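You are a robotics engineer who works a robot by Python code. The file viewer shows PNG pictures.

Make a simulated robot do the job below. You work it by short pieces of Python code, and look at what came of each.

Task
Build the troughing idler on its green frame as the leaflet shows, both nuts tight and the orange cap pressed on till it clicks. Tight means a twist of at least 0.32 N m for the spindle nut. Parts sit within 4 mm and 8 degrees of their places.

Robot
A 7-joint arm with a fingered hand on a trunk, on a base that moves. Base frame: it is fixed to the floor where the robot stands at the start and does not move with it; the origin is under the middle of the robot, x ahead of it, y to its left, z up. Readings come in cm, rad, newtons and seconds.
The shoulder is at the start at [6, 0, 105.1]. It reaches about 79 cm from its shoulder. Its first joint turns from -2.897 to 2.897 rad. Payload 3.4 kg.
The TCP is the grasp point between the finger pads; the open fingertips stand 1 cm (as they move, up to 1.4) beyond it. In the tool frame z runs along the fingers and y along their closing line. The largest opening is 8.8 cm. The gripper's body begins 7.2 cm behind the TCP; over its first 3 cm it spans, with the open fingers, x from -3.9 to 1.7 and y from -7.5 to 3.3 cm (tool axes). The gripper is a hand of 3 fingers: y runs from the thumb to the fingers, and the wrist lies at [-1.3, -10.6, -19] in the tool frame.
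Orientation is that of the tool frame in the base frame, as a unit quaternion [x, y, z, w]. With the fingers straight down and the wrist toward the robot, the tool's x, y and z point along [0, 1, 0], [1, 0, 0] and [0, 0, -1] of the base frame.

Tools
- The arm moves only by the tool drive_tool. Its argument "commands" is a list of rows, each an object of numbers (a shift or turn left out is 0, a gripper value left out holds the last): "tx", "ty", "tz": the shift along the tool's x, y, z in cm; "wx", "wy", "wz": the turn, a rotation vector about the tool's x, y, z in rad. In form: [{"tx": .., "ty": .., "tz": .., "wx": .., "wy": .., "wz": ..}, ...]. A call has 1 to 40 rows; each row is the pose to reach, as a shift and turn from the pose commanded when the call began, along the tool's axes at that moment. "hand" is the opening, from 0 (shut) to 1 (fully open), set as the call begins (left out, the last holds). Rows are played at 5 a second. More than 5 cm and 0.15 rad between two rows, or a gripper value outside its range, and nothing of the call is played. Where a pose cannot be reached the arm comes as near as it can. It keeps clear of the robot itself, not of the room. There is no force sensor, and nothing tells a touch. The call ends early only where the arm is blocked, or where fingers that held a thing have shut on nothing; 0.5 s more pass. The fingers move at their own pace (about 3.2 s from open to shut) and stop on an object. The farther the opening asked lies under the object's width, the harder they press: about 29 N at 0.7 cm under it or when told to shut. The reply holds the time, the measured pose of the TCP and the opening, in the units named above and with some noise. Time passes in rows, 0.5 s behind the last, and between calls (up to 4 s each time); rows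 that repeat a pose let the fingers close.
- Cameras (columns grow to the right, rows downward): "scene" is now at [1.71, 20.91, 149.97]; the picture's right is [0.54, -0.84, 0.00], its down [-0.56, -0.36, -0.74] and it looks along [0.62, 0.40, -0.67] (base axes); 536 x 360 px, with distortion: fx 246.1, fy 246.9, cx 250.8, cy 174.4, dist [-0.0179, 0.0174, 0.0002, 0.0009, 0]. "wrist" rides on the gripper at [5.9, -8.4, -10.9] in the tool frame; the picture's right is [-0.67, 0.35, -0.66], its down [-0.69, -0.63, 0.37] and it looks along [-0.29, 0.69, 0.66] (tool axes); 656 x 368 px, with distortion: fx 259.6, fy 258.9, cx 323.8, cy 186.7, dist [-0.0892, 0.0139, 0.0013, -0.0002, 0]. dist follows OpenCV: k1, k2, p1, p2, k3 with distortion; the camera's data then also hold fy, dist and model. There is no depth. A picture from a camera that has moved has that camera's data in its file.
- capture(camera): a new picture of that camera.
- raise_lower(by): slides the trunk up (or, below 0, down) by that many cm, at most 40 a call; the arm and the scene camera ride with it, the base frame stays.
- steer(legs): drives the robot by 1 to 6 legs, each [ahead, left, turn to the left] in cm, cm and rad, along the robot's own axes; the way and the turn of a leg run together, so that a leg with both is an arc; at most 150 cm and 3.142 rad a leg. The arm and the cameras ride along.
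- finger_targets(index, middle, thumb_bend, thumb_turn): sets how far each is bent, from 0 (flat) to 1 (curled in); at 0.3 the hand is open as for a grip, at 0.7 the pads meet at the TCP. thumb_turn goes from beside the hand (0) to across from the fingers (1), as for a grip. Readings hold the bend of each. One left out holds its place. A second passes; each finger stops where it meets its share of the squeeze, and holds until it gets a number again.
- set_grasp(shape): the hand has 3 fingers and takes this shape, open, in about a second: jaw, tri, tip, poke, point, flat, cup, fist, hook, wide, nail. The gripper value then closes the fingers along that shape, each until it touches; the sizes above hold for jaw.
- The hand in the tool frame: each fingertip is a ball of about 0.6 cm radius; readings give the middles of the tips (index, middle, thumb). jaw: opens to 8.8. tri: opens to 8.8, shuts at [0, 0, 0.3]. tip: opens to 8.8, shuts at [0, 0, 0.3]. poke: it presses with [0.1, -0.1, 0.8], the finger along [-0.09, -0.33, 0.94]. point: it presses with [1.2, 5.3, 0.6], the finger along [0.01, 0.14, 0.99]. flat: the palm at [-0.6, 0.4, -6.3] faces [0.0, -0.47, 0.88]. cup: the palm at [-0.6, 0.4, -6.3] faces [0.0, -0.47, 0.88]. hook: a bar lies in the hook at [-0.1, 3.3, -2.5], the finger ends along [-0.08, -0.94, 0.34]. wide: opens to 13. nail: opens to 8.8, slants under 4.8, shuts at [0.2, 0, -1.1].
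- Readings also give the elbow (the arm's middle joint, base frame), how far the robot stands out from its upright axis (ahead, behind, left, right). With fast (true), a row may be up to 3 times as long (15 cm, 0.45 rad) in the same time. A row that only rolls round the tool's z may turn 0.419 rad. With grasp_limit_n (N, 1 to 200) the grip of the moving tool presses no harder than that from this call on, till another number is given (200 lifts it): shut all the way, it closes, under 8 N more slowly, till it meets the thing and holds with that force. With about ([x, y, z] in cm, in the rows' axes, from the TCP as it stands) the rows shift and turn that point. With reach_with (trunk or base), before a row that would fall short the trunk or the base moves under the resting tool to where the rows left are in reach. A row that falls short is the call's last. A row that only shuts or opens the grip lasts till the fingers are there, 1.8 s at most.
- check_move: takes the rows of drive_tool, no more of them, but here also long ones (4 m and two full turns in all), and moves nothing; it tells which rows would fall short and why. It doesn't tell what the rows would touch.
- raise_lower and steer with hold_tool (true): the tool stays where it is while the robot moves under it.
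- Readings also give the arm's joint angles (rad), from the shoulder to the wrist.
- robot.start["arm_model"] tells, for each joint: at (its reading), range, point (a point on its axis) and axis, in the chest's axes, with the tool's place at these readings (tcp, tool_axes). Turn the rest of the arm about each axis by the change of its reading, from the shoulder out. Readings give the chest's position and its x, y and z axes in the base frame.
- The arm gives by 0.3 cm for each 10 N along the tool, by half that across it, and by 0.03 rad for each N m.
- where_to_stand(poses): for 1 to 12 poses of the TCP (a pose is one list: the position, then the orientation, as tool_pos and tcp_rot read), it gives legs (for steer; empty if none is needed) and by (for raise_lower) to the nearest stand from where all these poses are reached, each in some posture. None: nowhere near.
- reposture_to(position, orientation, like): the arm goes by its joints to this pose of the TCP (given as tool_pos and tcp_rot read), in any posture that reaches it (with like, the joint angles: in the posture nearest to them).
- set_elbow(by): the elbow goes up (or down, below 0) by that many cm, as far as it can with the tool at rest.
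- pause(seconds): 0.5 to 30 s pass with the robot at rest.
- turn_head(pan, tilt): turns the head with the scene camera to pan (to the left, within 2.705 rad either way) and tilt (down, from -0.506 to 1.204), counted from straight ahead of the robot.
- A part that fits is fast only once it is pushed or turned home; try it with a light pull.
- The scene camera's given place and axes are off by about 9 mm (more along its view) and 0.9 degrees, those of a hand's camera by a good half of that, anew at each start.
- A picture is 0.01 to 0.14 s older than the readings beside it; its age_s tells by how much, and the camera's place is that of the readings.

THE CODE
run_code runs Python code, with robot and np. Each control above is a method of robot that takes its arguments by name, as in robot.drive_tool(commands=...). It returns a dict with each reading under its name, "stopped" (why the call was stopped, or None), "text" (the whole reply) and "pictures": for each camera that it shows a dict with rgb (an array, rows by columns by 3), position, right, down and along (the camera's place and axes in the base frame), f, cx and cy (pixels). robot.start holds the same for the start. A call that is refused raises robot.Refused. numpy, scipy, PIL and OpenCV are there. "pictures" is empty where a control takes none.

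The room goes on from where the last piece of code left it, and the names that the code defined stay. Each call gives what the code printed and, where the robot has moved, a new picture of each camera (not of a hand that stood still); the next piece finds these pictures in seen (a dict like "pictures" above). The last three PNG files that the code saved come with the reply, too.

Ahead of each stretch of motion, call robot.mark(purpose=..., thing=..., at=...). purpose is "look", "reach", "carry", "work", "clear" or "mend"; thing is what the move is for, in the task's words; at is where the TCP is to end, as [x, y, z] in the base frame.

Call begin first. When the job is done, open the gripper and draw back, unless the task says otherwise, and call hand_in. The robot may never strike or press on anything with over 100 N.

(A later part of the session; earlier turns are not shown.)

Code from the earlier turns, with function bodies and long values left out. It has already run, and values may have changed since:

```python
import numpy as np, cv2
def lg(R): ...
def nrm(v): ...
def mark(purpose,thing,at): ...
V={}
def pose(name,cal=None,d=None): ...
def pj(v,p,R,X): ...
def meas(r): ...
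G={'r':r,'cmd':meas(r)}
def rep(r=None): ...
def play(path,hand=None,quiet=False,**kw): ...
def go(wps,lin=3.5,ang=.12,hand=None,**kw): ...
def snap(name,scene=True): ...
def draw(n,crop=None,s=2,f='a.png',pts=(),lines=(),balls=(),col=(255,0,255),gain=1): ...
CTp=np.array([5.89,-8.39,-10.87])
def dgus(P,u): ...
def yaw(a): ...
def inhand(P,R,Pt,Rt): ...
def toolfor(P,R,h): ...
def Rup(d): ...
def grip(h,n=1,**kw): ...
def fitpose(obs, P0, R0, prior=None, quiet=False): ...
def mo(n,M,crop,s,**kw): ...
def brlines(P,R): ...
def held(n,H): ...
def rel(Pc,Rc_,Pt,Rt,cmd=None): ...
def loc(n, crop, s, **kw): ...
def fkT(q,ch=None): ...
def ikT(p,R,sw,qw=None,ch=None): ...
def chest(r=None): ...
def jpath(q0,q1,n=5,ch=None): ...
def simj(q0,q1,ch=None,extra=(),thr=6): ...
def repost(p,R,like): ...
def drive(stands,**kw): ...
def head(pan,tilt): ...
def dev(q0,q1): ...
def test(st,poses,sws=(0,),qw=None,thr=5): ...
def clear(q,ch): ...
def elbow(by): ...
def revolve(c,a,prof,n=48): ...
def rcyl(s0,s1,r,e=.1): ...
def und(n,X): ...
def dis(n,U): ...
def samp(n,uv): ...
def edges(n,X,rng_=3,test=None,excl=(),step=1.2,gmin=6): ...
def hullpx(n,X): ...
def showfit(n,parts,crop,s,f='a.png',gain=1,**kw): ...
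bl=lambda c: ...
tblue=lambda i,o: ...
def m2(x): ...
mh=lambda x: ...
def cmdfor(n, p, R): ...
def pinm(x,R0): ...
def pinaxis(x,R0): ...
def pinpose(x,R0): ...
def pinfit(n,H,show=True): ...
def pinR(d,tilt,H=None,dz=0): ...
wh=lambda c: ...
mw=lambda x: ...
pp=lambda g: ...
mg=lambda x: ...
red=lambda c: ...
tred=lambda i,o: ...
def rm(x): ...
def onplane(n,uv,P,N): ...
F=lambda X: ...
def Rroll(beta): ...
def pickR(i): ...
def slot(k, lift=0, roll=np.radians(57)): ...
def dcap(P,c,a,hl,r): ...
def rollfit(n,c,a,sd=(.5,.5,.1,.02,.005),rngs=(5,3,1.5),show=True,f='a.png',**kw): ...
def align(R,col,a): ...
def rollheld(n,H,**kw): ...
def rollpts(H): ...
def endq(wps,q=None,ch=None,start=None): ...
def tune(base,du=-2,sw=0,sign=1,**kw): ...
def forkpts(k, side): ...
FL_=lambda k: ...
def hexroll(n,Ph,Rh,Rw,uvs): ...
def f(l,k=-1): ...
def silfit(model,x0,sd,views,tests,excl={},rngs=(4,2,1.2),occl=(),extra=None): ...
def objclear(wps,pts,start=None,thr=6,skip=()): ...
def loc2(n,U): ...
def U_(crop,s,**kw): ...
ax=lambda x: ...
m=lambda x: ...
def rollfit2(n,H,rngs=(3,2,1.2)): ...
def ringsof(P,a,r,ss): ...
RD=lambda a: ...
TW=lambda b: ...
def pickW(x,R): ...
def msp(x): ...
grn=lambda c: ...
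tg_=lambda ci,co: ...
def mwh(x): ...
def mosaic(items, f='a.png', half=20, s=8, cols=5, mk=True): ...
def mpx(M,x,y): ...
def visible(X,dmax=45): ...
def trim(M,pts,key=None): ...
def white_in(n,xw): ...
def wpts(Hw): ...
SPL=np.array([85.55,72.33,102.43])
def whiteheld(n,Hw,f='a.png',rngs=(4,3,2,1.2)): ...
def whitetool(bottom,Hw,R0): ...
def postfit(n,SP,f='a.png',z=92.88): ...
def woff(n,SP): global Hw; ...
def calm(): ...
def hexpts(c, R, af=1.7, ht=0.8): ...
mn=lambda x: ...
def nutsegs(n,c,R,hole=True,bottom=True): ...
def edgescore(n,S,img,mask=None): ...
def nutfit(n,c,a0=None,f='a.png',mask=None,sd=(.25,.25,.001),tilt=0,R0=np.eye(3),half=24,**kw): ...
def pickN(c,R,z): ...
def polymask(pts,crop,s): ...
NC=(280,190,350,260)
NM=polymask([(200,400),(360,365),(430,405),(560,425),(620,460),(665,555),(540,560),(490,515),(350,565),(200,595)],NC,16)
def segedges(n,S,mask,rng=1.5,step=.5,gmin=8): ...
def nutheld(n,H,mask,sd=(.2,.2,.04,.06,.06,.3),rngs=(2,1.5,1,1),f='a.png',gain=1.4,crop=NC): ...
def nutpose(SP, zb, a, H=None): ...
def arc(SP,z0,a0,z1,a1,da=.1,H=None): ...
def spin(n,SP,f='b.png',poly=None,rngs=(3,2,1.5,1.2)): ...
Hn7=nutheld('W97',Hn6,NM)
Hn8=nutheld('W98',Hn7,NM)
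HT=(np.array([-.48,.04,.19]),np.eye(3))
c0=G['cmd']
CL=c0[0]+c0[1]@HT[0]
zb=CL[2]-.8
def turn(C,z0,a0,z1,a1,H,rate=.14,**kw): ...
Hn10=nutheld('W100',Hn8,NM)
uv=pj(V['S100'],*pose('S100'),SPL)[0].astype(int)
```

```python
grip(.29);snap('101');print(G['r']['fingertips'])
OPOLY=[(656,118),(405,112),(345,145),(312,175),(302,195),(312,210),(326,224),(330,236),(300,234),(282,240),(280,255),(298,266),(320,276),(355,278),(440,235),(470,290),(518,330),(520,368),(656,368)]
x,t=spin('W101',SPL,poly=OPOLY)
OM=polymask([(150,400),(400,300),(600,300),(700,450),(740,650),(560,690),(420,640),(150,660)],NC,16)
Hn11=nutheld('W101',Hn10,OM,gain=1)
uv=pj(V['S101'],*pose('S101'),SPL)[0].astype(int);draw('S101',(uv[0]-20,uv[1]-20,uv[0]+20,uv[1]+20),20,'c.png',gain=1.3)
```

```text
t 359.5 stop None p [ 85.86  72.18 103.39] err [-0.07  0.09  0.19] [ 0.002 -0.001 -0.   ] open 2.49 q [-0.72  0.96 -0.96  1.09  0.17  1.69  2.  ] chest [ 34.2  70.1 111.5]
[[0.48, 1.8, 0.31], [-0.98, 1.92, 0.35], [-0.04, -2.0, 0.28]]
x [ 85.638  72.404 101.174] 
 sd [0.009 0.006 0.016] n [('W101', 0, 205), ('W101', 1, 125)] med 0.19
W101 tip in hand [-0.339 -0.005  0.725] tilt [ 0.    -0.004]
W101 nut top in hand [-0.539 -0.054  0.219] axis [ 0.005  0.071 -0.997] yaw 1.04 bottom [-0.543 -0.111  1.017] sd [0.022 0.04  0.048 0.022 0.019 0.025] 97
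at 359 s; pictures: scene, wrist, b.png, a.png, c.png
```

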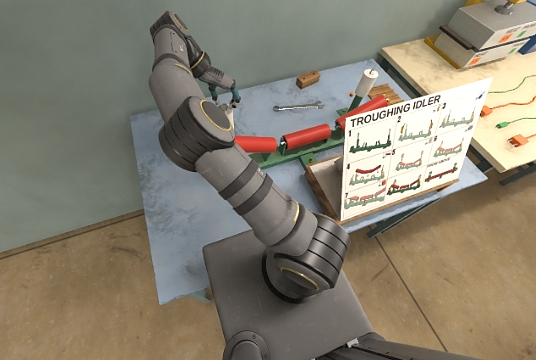

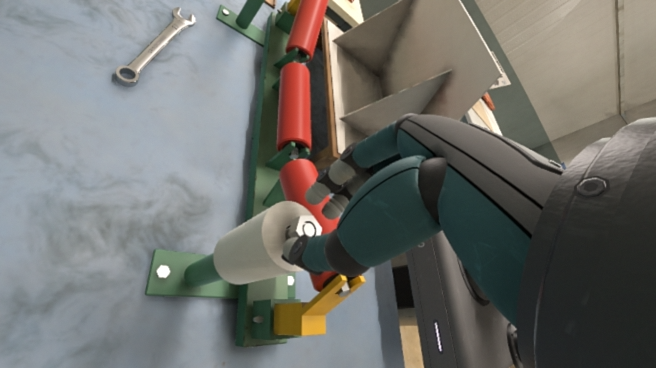

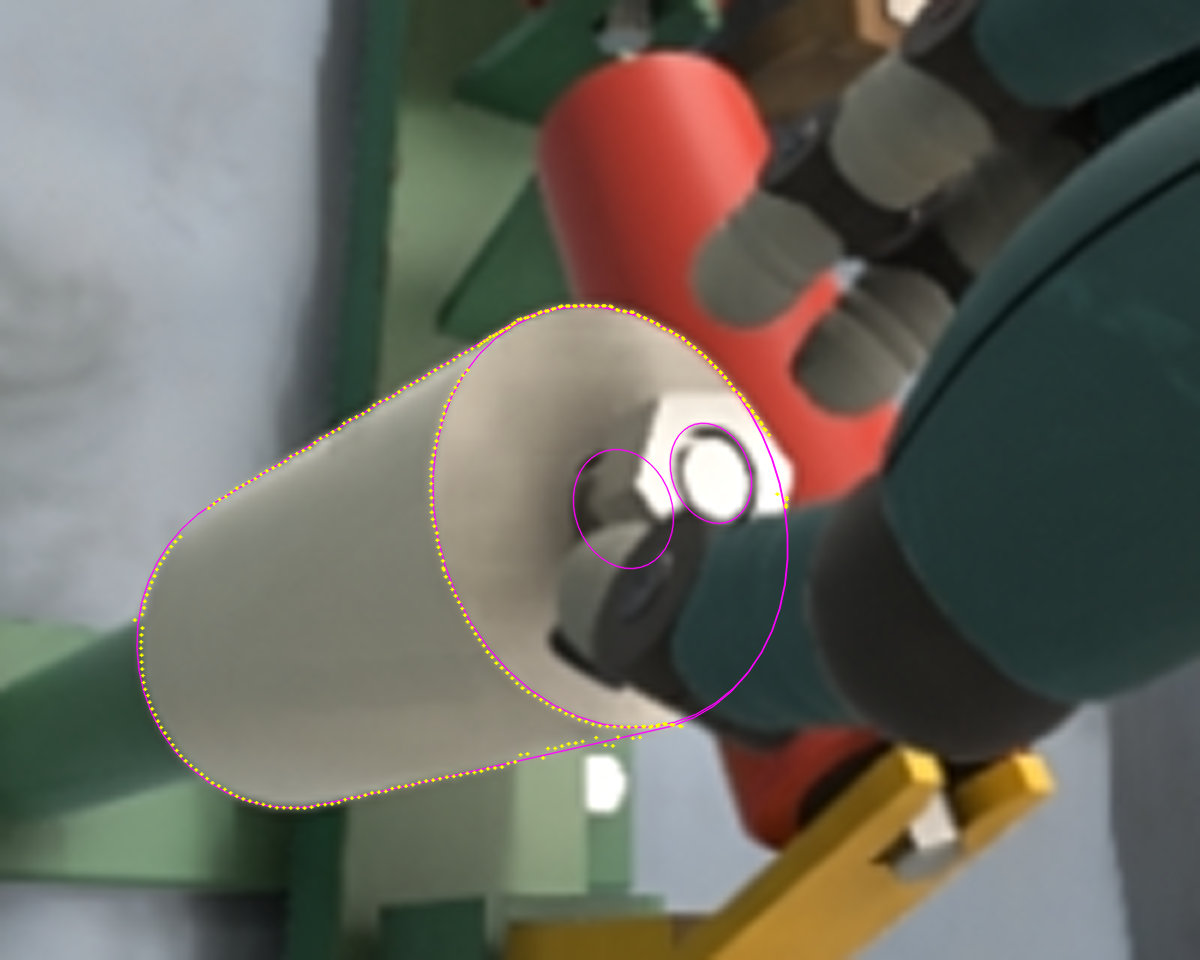

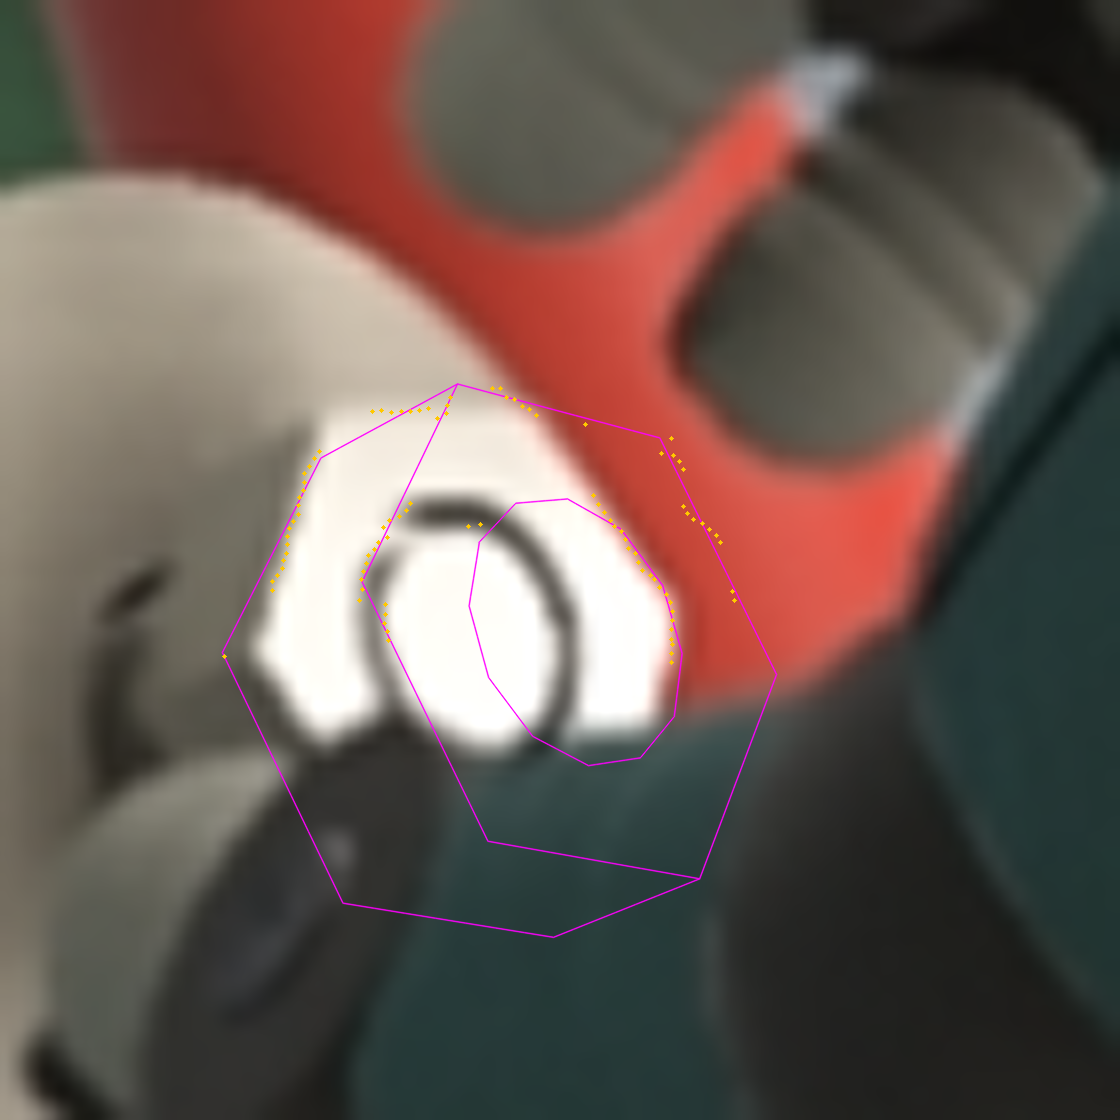

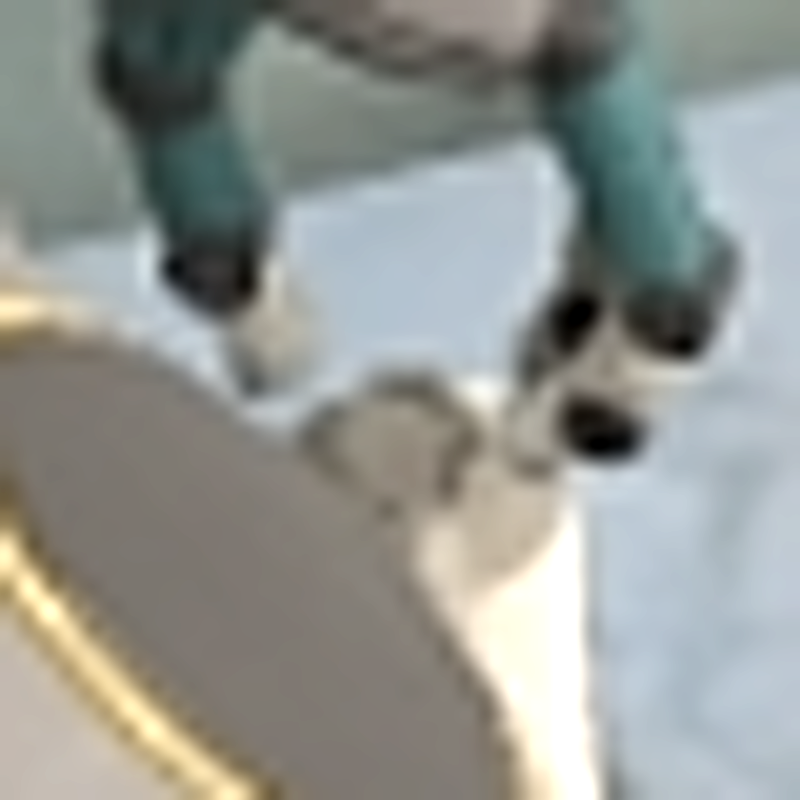

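```python
OM=polymask([(100,400),(400,300),(600,380),(700,500),(740,660),(570,710),(470,740),(400,690),(100,740)],NC,16)
def nuton(n,t,z0,yw,mask=None,f='a.png',gain=1,rngs=(2.5,2,1.5,1,1)):
    # nut on the spindle whose tip is at t (tool frame)
    H=(np.array([t[0],t[1],z0]),yaw(yw)@np.diag([1,-1,-1.]))
    H=nutheld(n,H,OM if mask is None else mask,sd=(.03,.03,.3,.01,.01,.3),rngs=rngs,f=f,gain=gain)
    d=H[0]-CTp;e=nrm(np.r_[d[:2],0]);k=((t-CTp)@e)/(d@e);zz=(CTp+k*d)[2]
    print('nut top below tip %.2f'%(zz-t[2]));return H,zz-t[2]
Hn11,dz=nuton('W101',t,.75,.84)
draw('W101',(285,205,330,250),22,'b.png',gain=.9)
```

```text
W101 nut top in hand [-0.384 -0.043  0.651] axis [ 0.013 -0.011 -1.   ] yaw 0.80 bottom [-0.394 -0.034  1.45 ] sd [0.023 0.042 0.054 0.012 0.011 0.016] 202
nut top below tip -0.07
at 359 s; pictures: a.png, b.png
```

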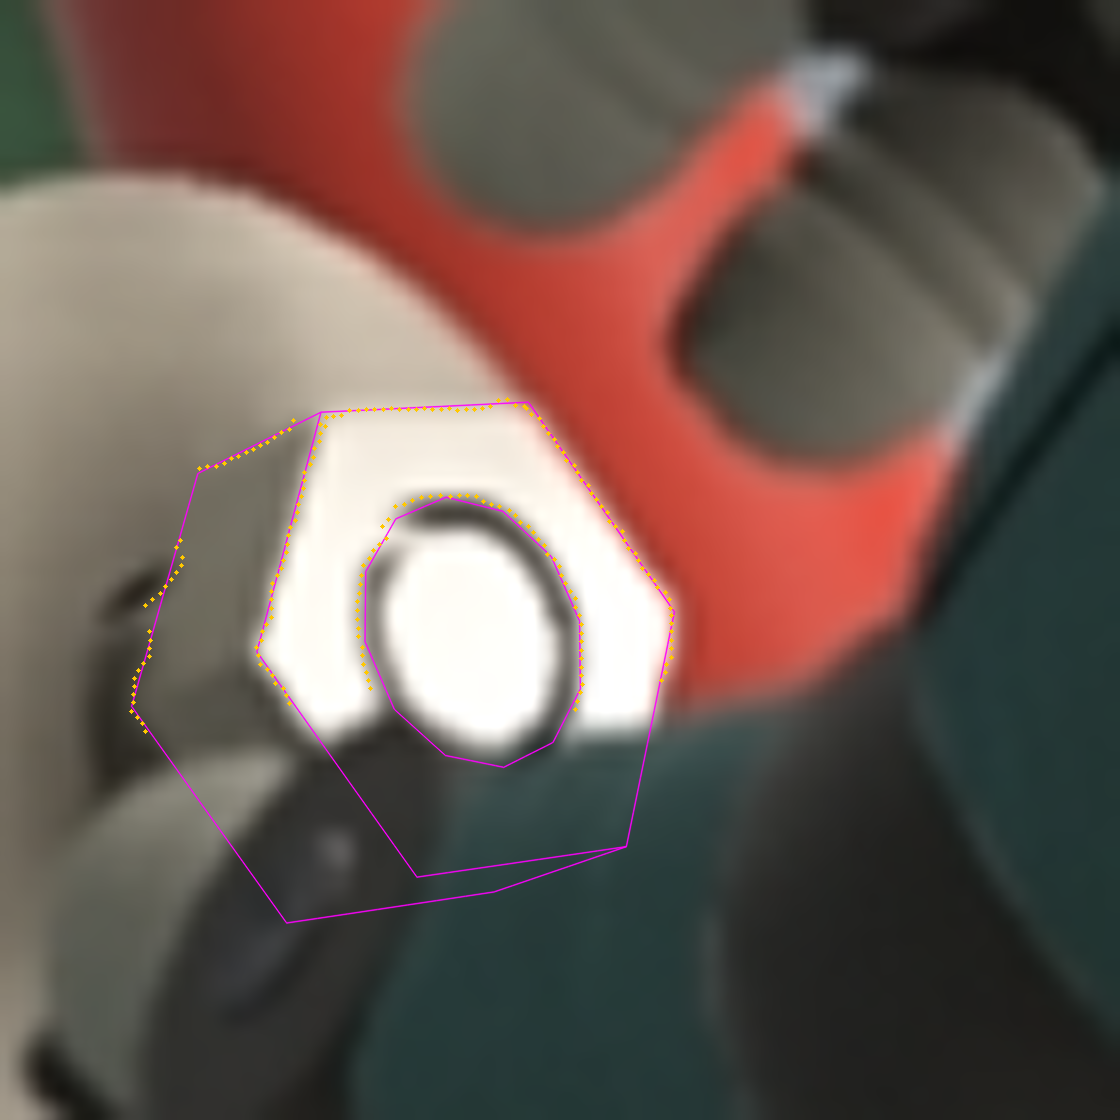

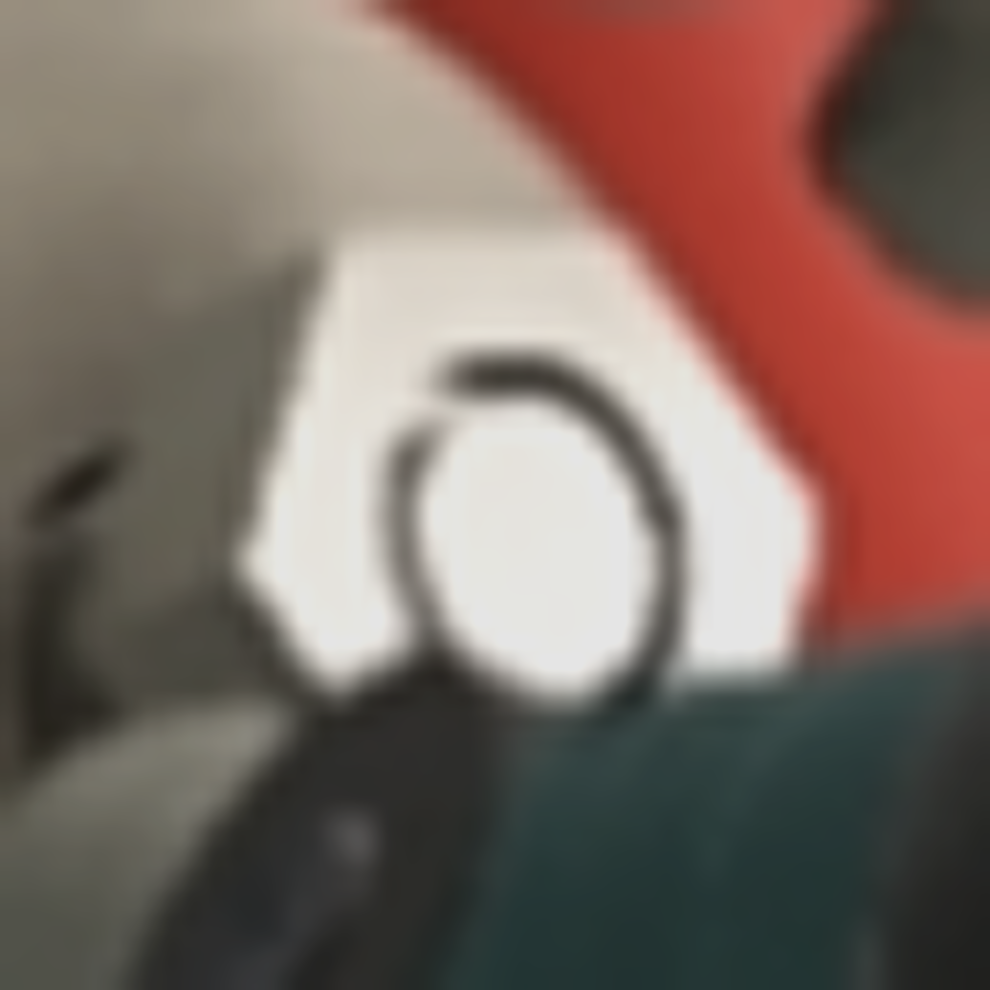

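```python
def turn(C,z0,a0,z1,a1,H,rate=.14,pre=0,**kw):
    n=int(np.ceil(abs(a1-a0)/rate))+2;w=np.ones(n)
    if n>4: w[[0,-1]]=.35;w[[1,-2]]=.7
    s=np.r_[np.zeros(pre),np.cumsum(w)/w.sum()];p0,R0=G['cmd'];assert np.linalg.norm(lg(R0.T@RD(a0)))<1e-3 and len(s)<=40
    cm=[]
    for t in s:
        p,R=nutpose(C,z0+(z1-z0)*t,a0+(a1-a0)*t,H);d=R0.T@(p-p0);cm.append(dict(tx=float(d[0]),ty=float(d[1]),tz=float(d[2]),wz=float(-(a1-a0)*t)))
    r=robot.drive_tool(commands=cm,**kw);G['r']=r
    if r['stopped']: print(r['text']);G['cmd']=meas(r);rep();return False
    G['cmd']=(p,R);rep();return True
HT=(np.array([-.45,.02,.19]),np.eye(3))
z1=101.46
ok=turn(CL,zb-.11,-2.1,z1,2.1,HT,.145);snap('102',False)
x,t=spin('W102',SPL,poly=OPOLY);Hn12,dz=nuton('W102',t,t[2],.8,gain=1.3)
```

```text
t 366.1 stop None p [ 85.    72.03 102.58] err [-0.11 -0.02  0.13] [ 0.002  0.    -0.006] open 2.48 q [ 0.14  0.79  0.02  1.07  0.49  1.68 -2.26] chest [ 34.2  70.  111.6]
x [ 85.477  72.33  100.852] 
 sd [0.003 0.01  0.019] n [('W102', 0, 191), ('W102', 1, 99)] med 0.16
W102 tip in hand [-0.475  0.006  0.127] tilt [-0.002 -0.   ]
W102 nut top in hand [-0.472  0.036  0.059] axis [-0.049  0.062 -0.997] yaw 0.87 bottom [-0.433 -0.014  0.857] sd [0.02  0.035 0.043 0.015 0.015 0.027] 149
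nut top below tip -0.09
at 366 s; pictures: scene, wrist, b.png, a.png
```

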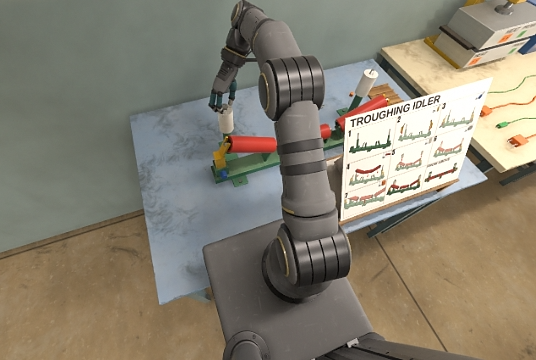

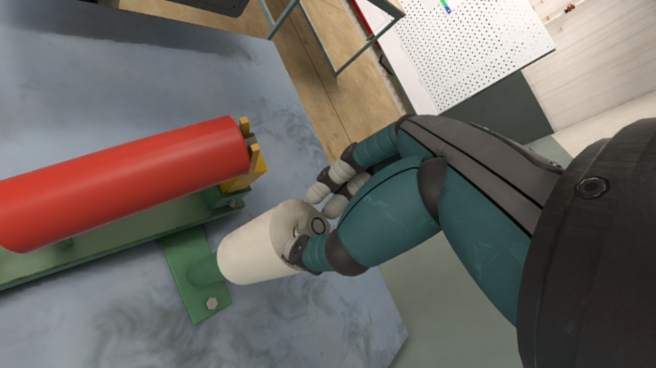

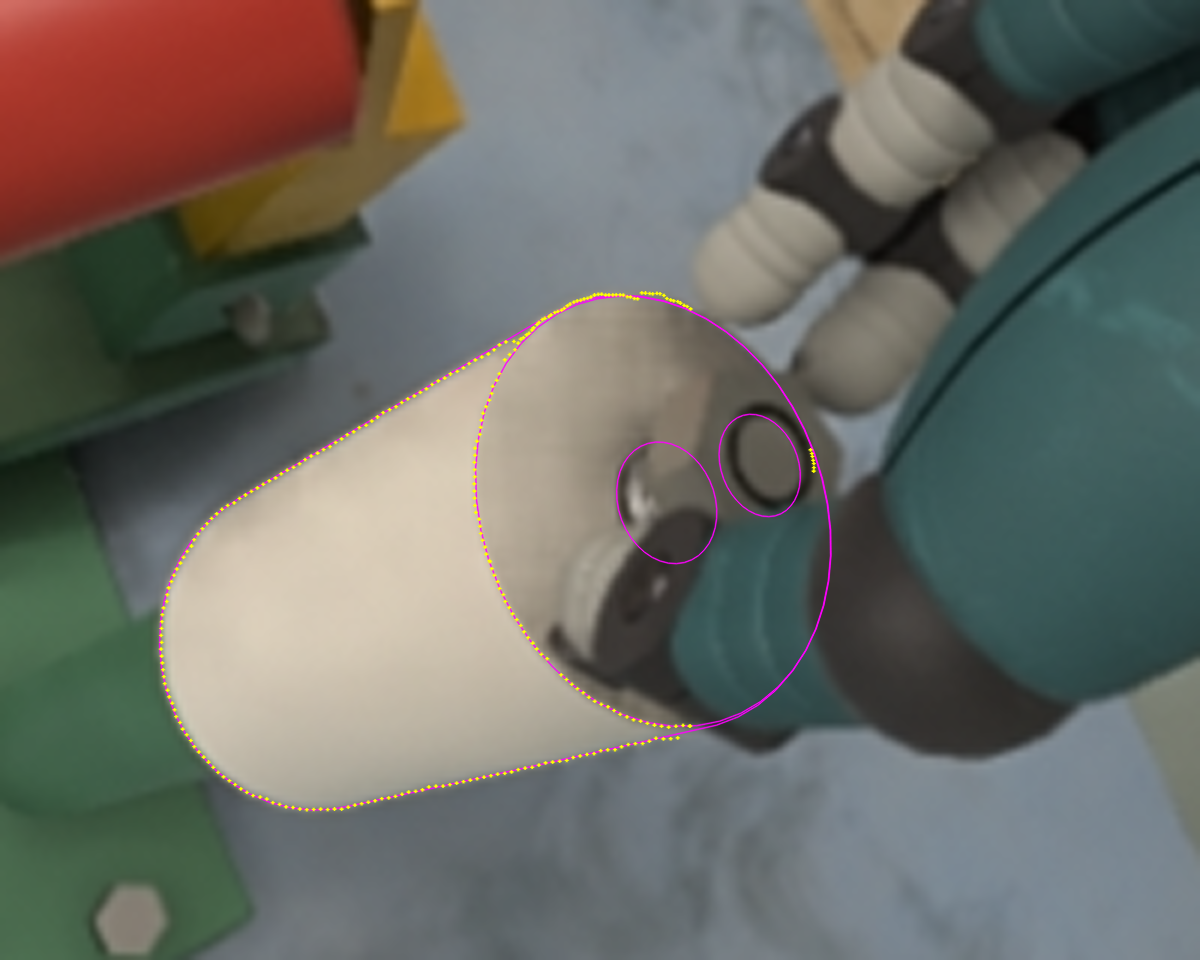

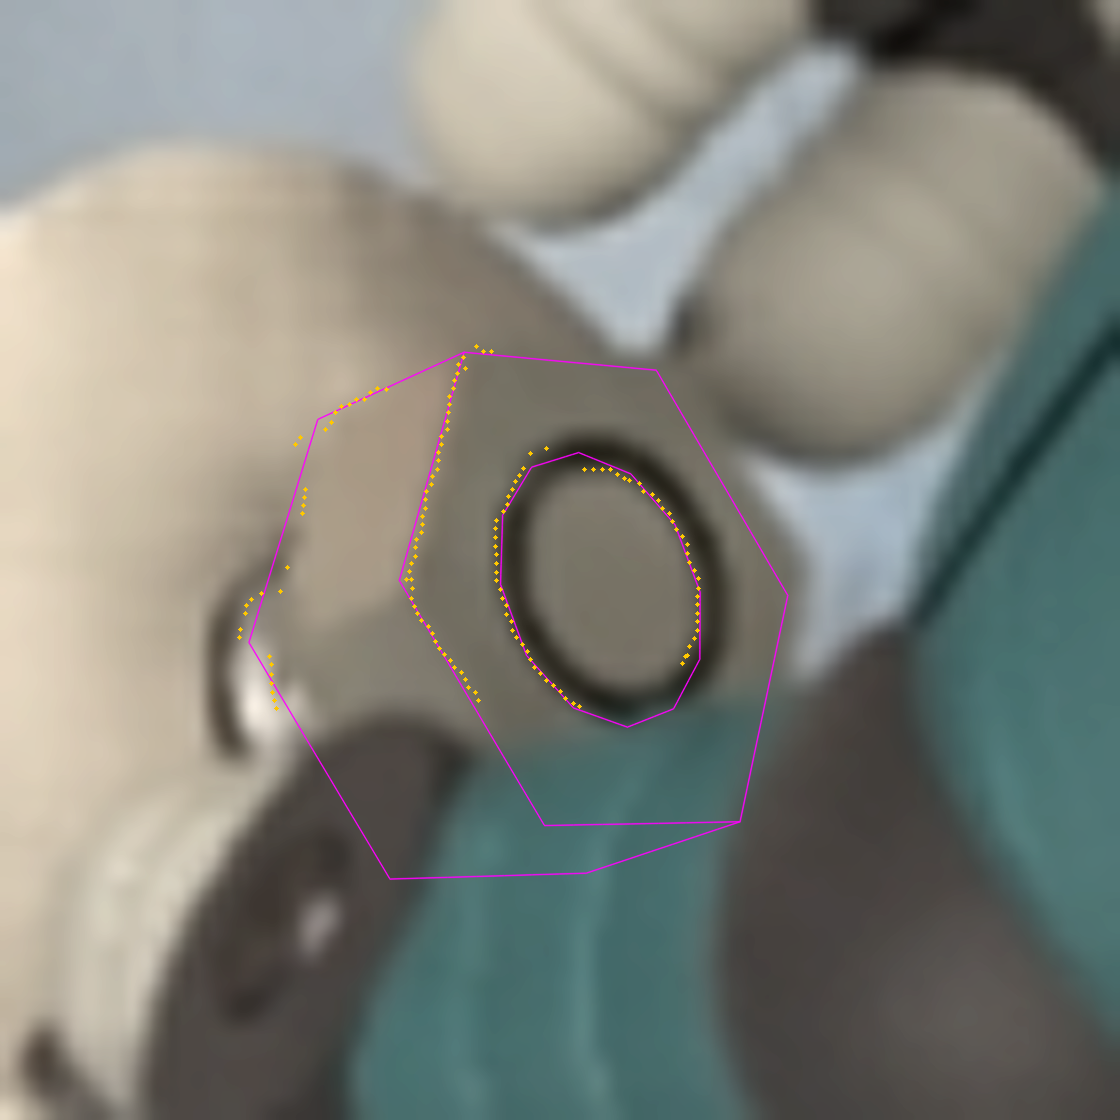

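```python
ok=grip(0,2,grasp_limit_n=12);snap('103',False);print(G['r']['fingertips'])
z2=z1-.2
ok=ok and turn(CL,z1-.07,2.1,z2,-2.1,HT,.14);snap('104',False);print(G['r']['fingertips'])
x,t=spin('W104',SPL);Hn13=nutheld('W104',(np.array([-.45,.02,0]),Hn10[1]),NM,sd=(.03,.03,.2,.02,.02,.3),gain=1)
draw('W103',NC,12,'c.png',gain=1.3)
```

```text
t 367.8 stop None p [ 84.97  72.01 102.55] err [-0.15 -0.04  0.1 ] [ 0.002  0.    -0.004] open 0.72 q [ 0.14  0.79  0.02  1.07  0.49  1.68 -2.26] chest [ 34.2  70.  111.6]
[[0.55, 0.81, 0.34], [-0.93, 1.17, 0.39], [0.07, -1.09, 0.29]]
t 374.8 stop None p [ 85.99  72.19 102.38] err [0.09 0.1  0.13] [ 0.001  0.002 -0.002] open 0.63 q [-0.73  1.   -0.99  1.09  0.21  1.68  2.  ] chest [ 34.2  70.  111.4]
[[0.49, 0.77, 0.3], [-0.93, 1.17, 0.39], [0.07, -1.09, 0.29]]
x [ 85.486  72.378 101.071] 
 sd [0.01  0.006 0.02 ] n [('W104', 0, 190), ('W104', 1, 96)] med 0.18
W104 tip in hand [-0.422  0.018 -0.171] tilt [-0.    -0.003]
W104 nut top in hand [-0.519  0.003 -0.   ] axis [-0.01  0.02 -1.  ] yaw 0.01 bottom [-0.511 -0.014  0.8  ] sd [0.023 0.036 0.053 0.02  0.017 0.039] 50
at 375 s; pictures: scene, wrist, b.png, a.png, c.png
```

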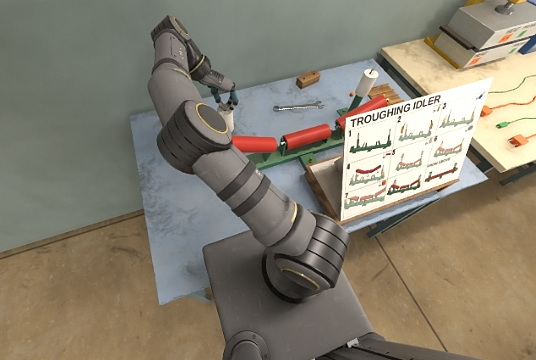

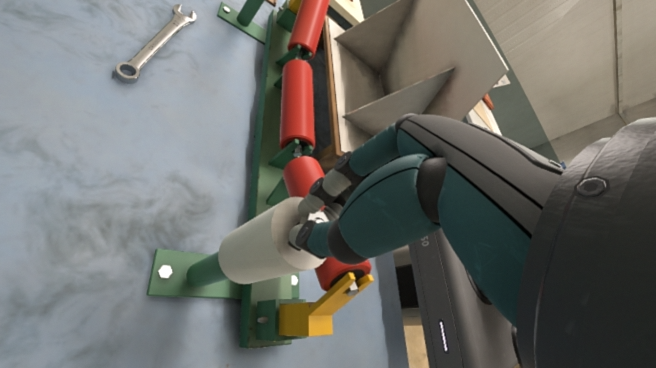

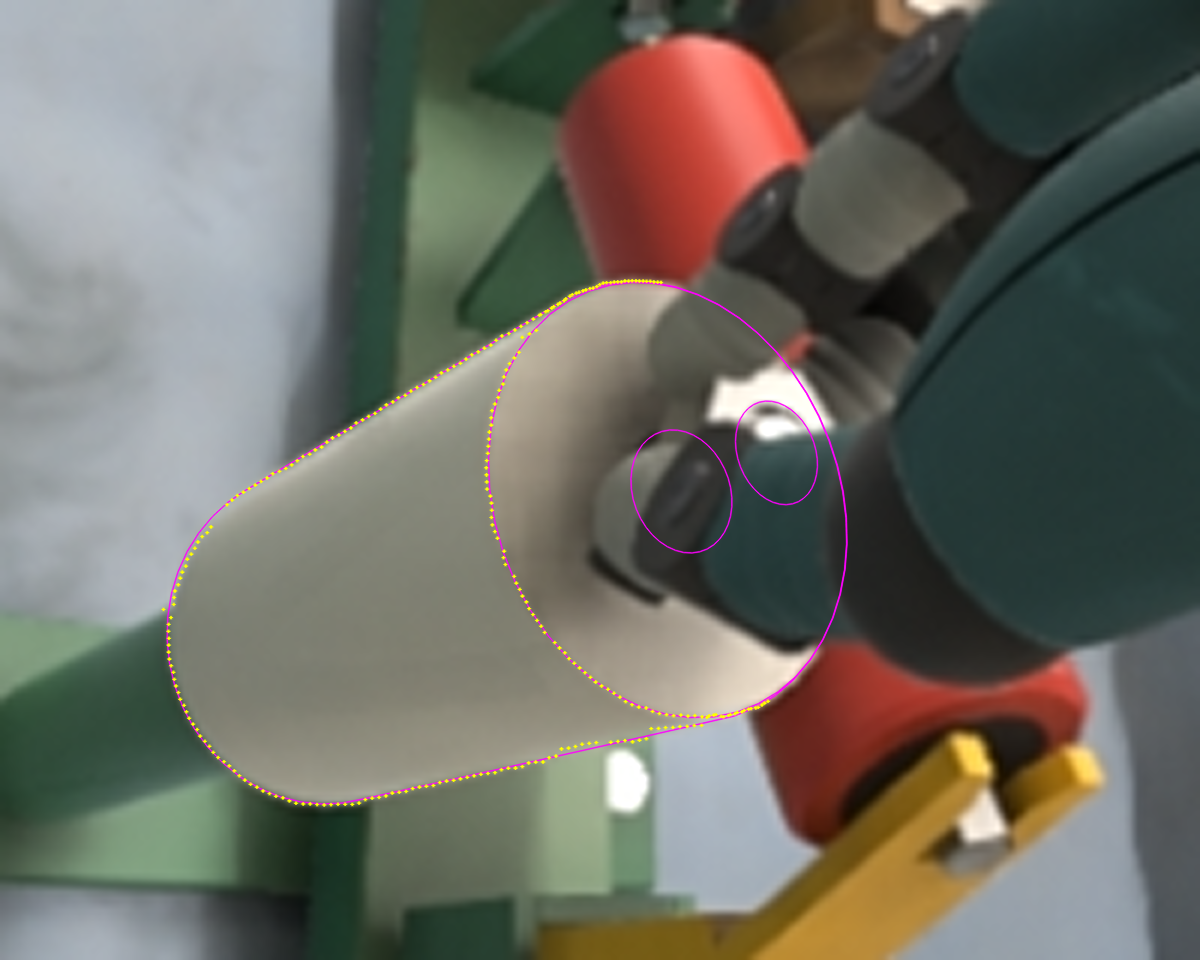

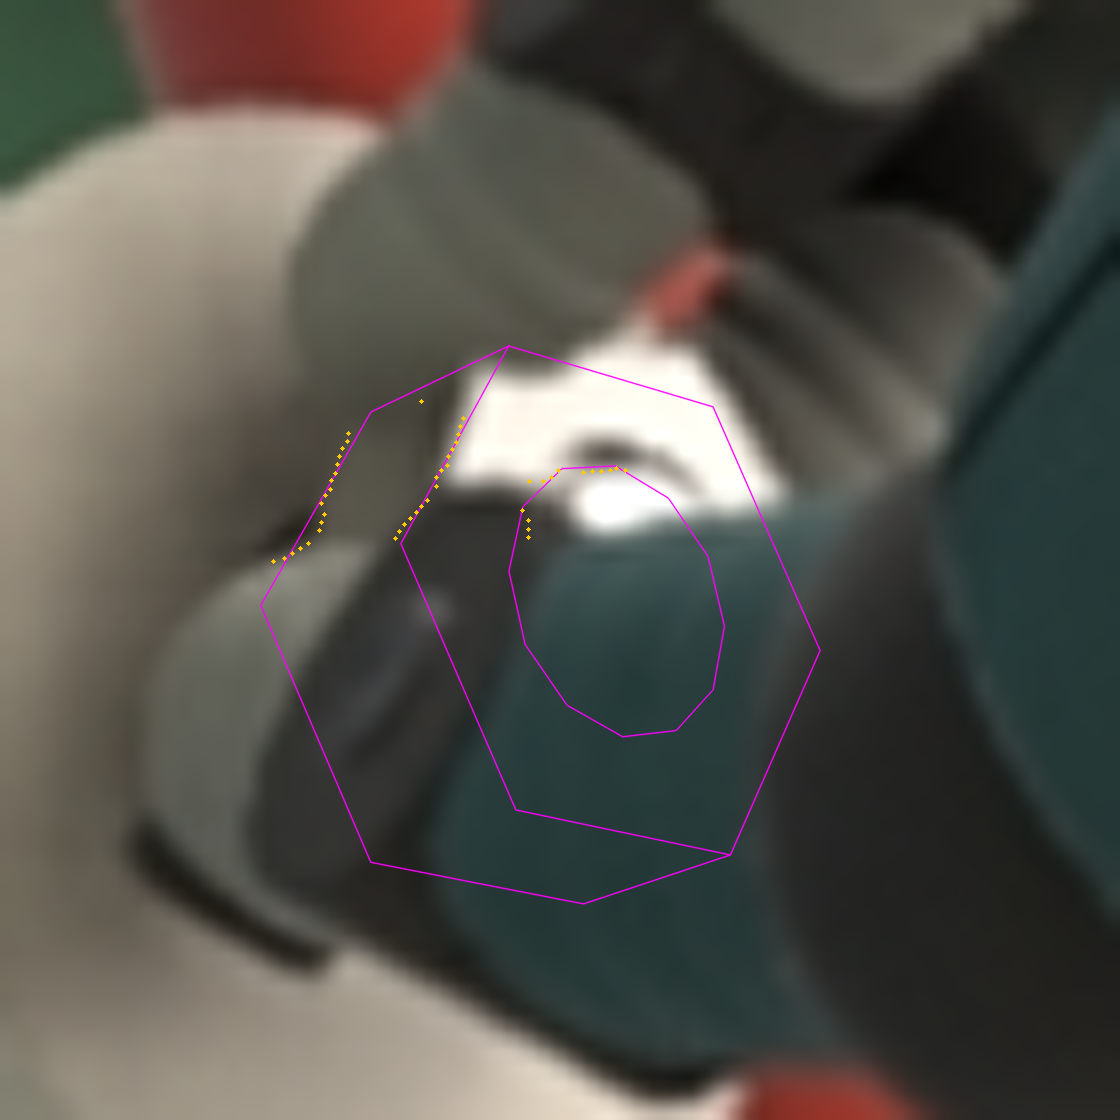

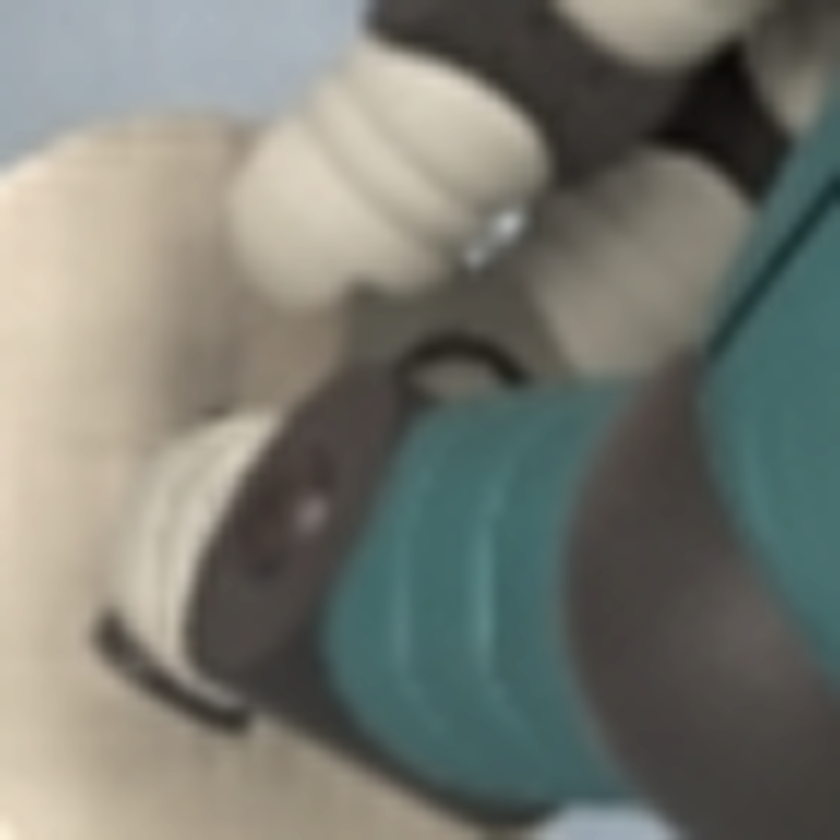

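```python
grip(.29);snap('105',False)
x,t=spin('W105',SPL,poly=OPOLY)
OM=polymask([(200,400),(450,280),(660,330),(760,470),(850,520),(820,660),(570,710),(470,720),(400,690),(200,740)],NC,16)
Hn,dz=nuton('W105',t,t[2],.8)
draw('W105',(290,200,340,250),20,'c.png',gain=.9)
```

```text
t 376.0 stop None p [ 85.85  72.2  102.27] err [-0.05  0.11  0.02] [ 0.001  0.002 -0.002] open 2.62 q [-0.73  1.   -0.99  1.1   0.2   1.68  2.  ] chest [ 34.2  70.1 111.4]
x [ 85.665  72.45  101.07 ] 
 sd [0.01  0.006 0.02 ] n [('W105', 0, 178), ('W105', 1, 77)] med 0.23
W105 tip in hand [-0.282 -0.003 -0.197] tilt [-0.    -0.001]
W105 nut top in hand [-0.301 -0.094 -0.264] axis [ 0.015 -0.013 -1.   ] yaw 0.84 bottom [-0.312 -0.083  0.536] sd [0.021 0.037 0.046 0.011 0.01  0.014] 248
nut top below tip -0.00
at 376 s; pictures: scene, wrist, b.png, a.png, c.png
```

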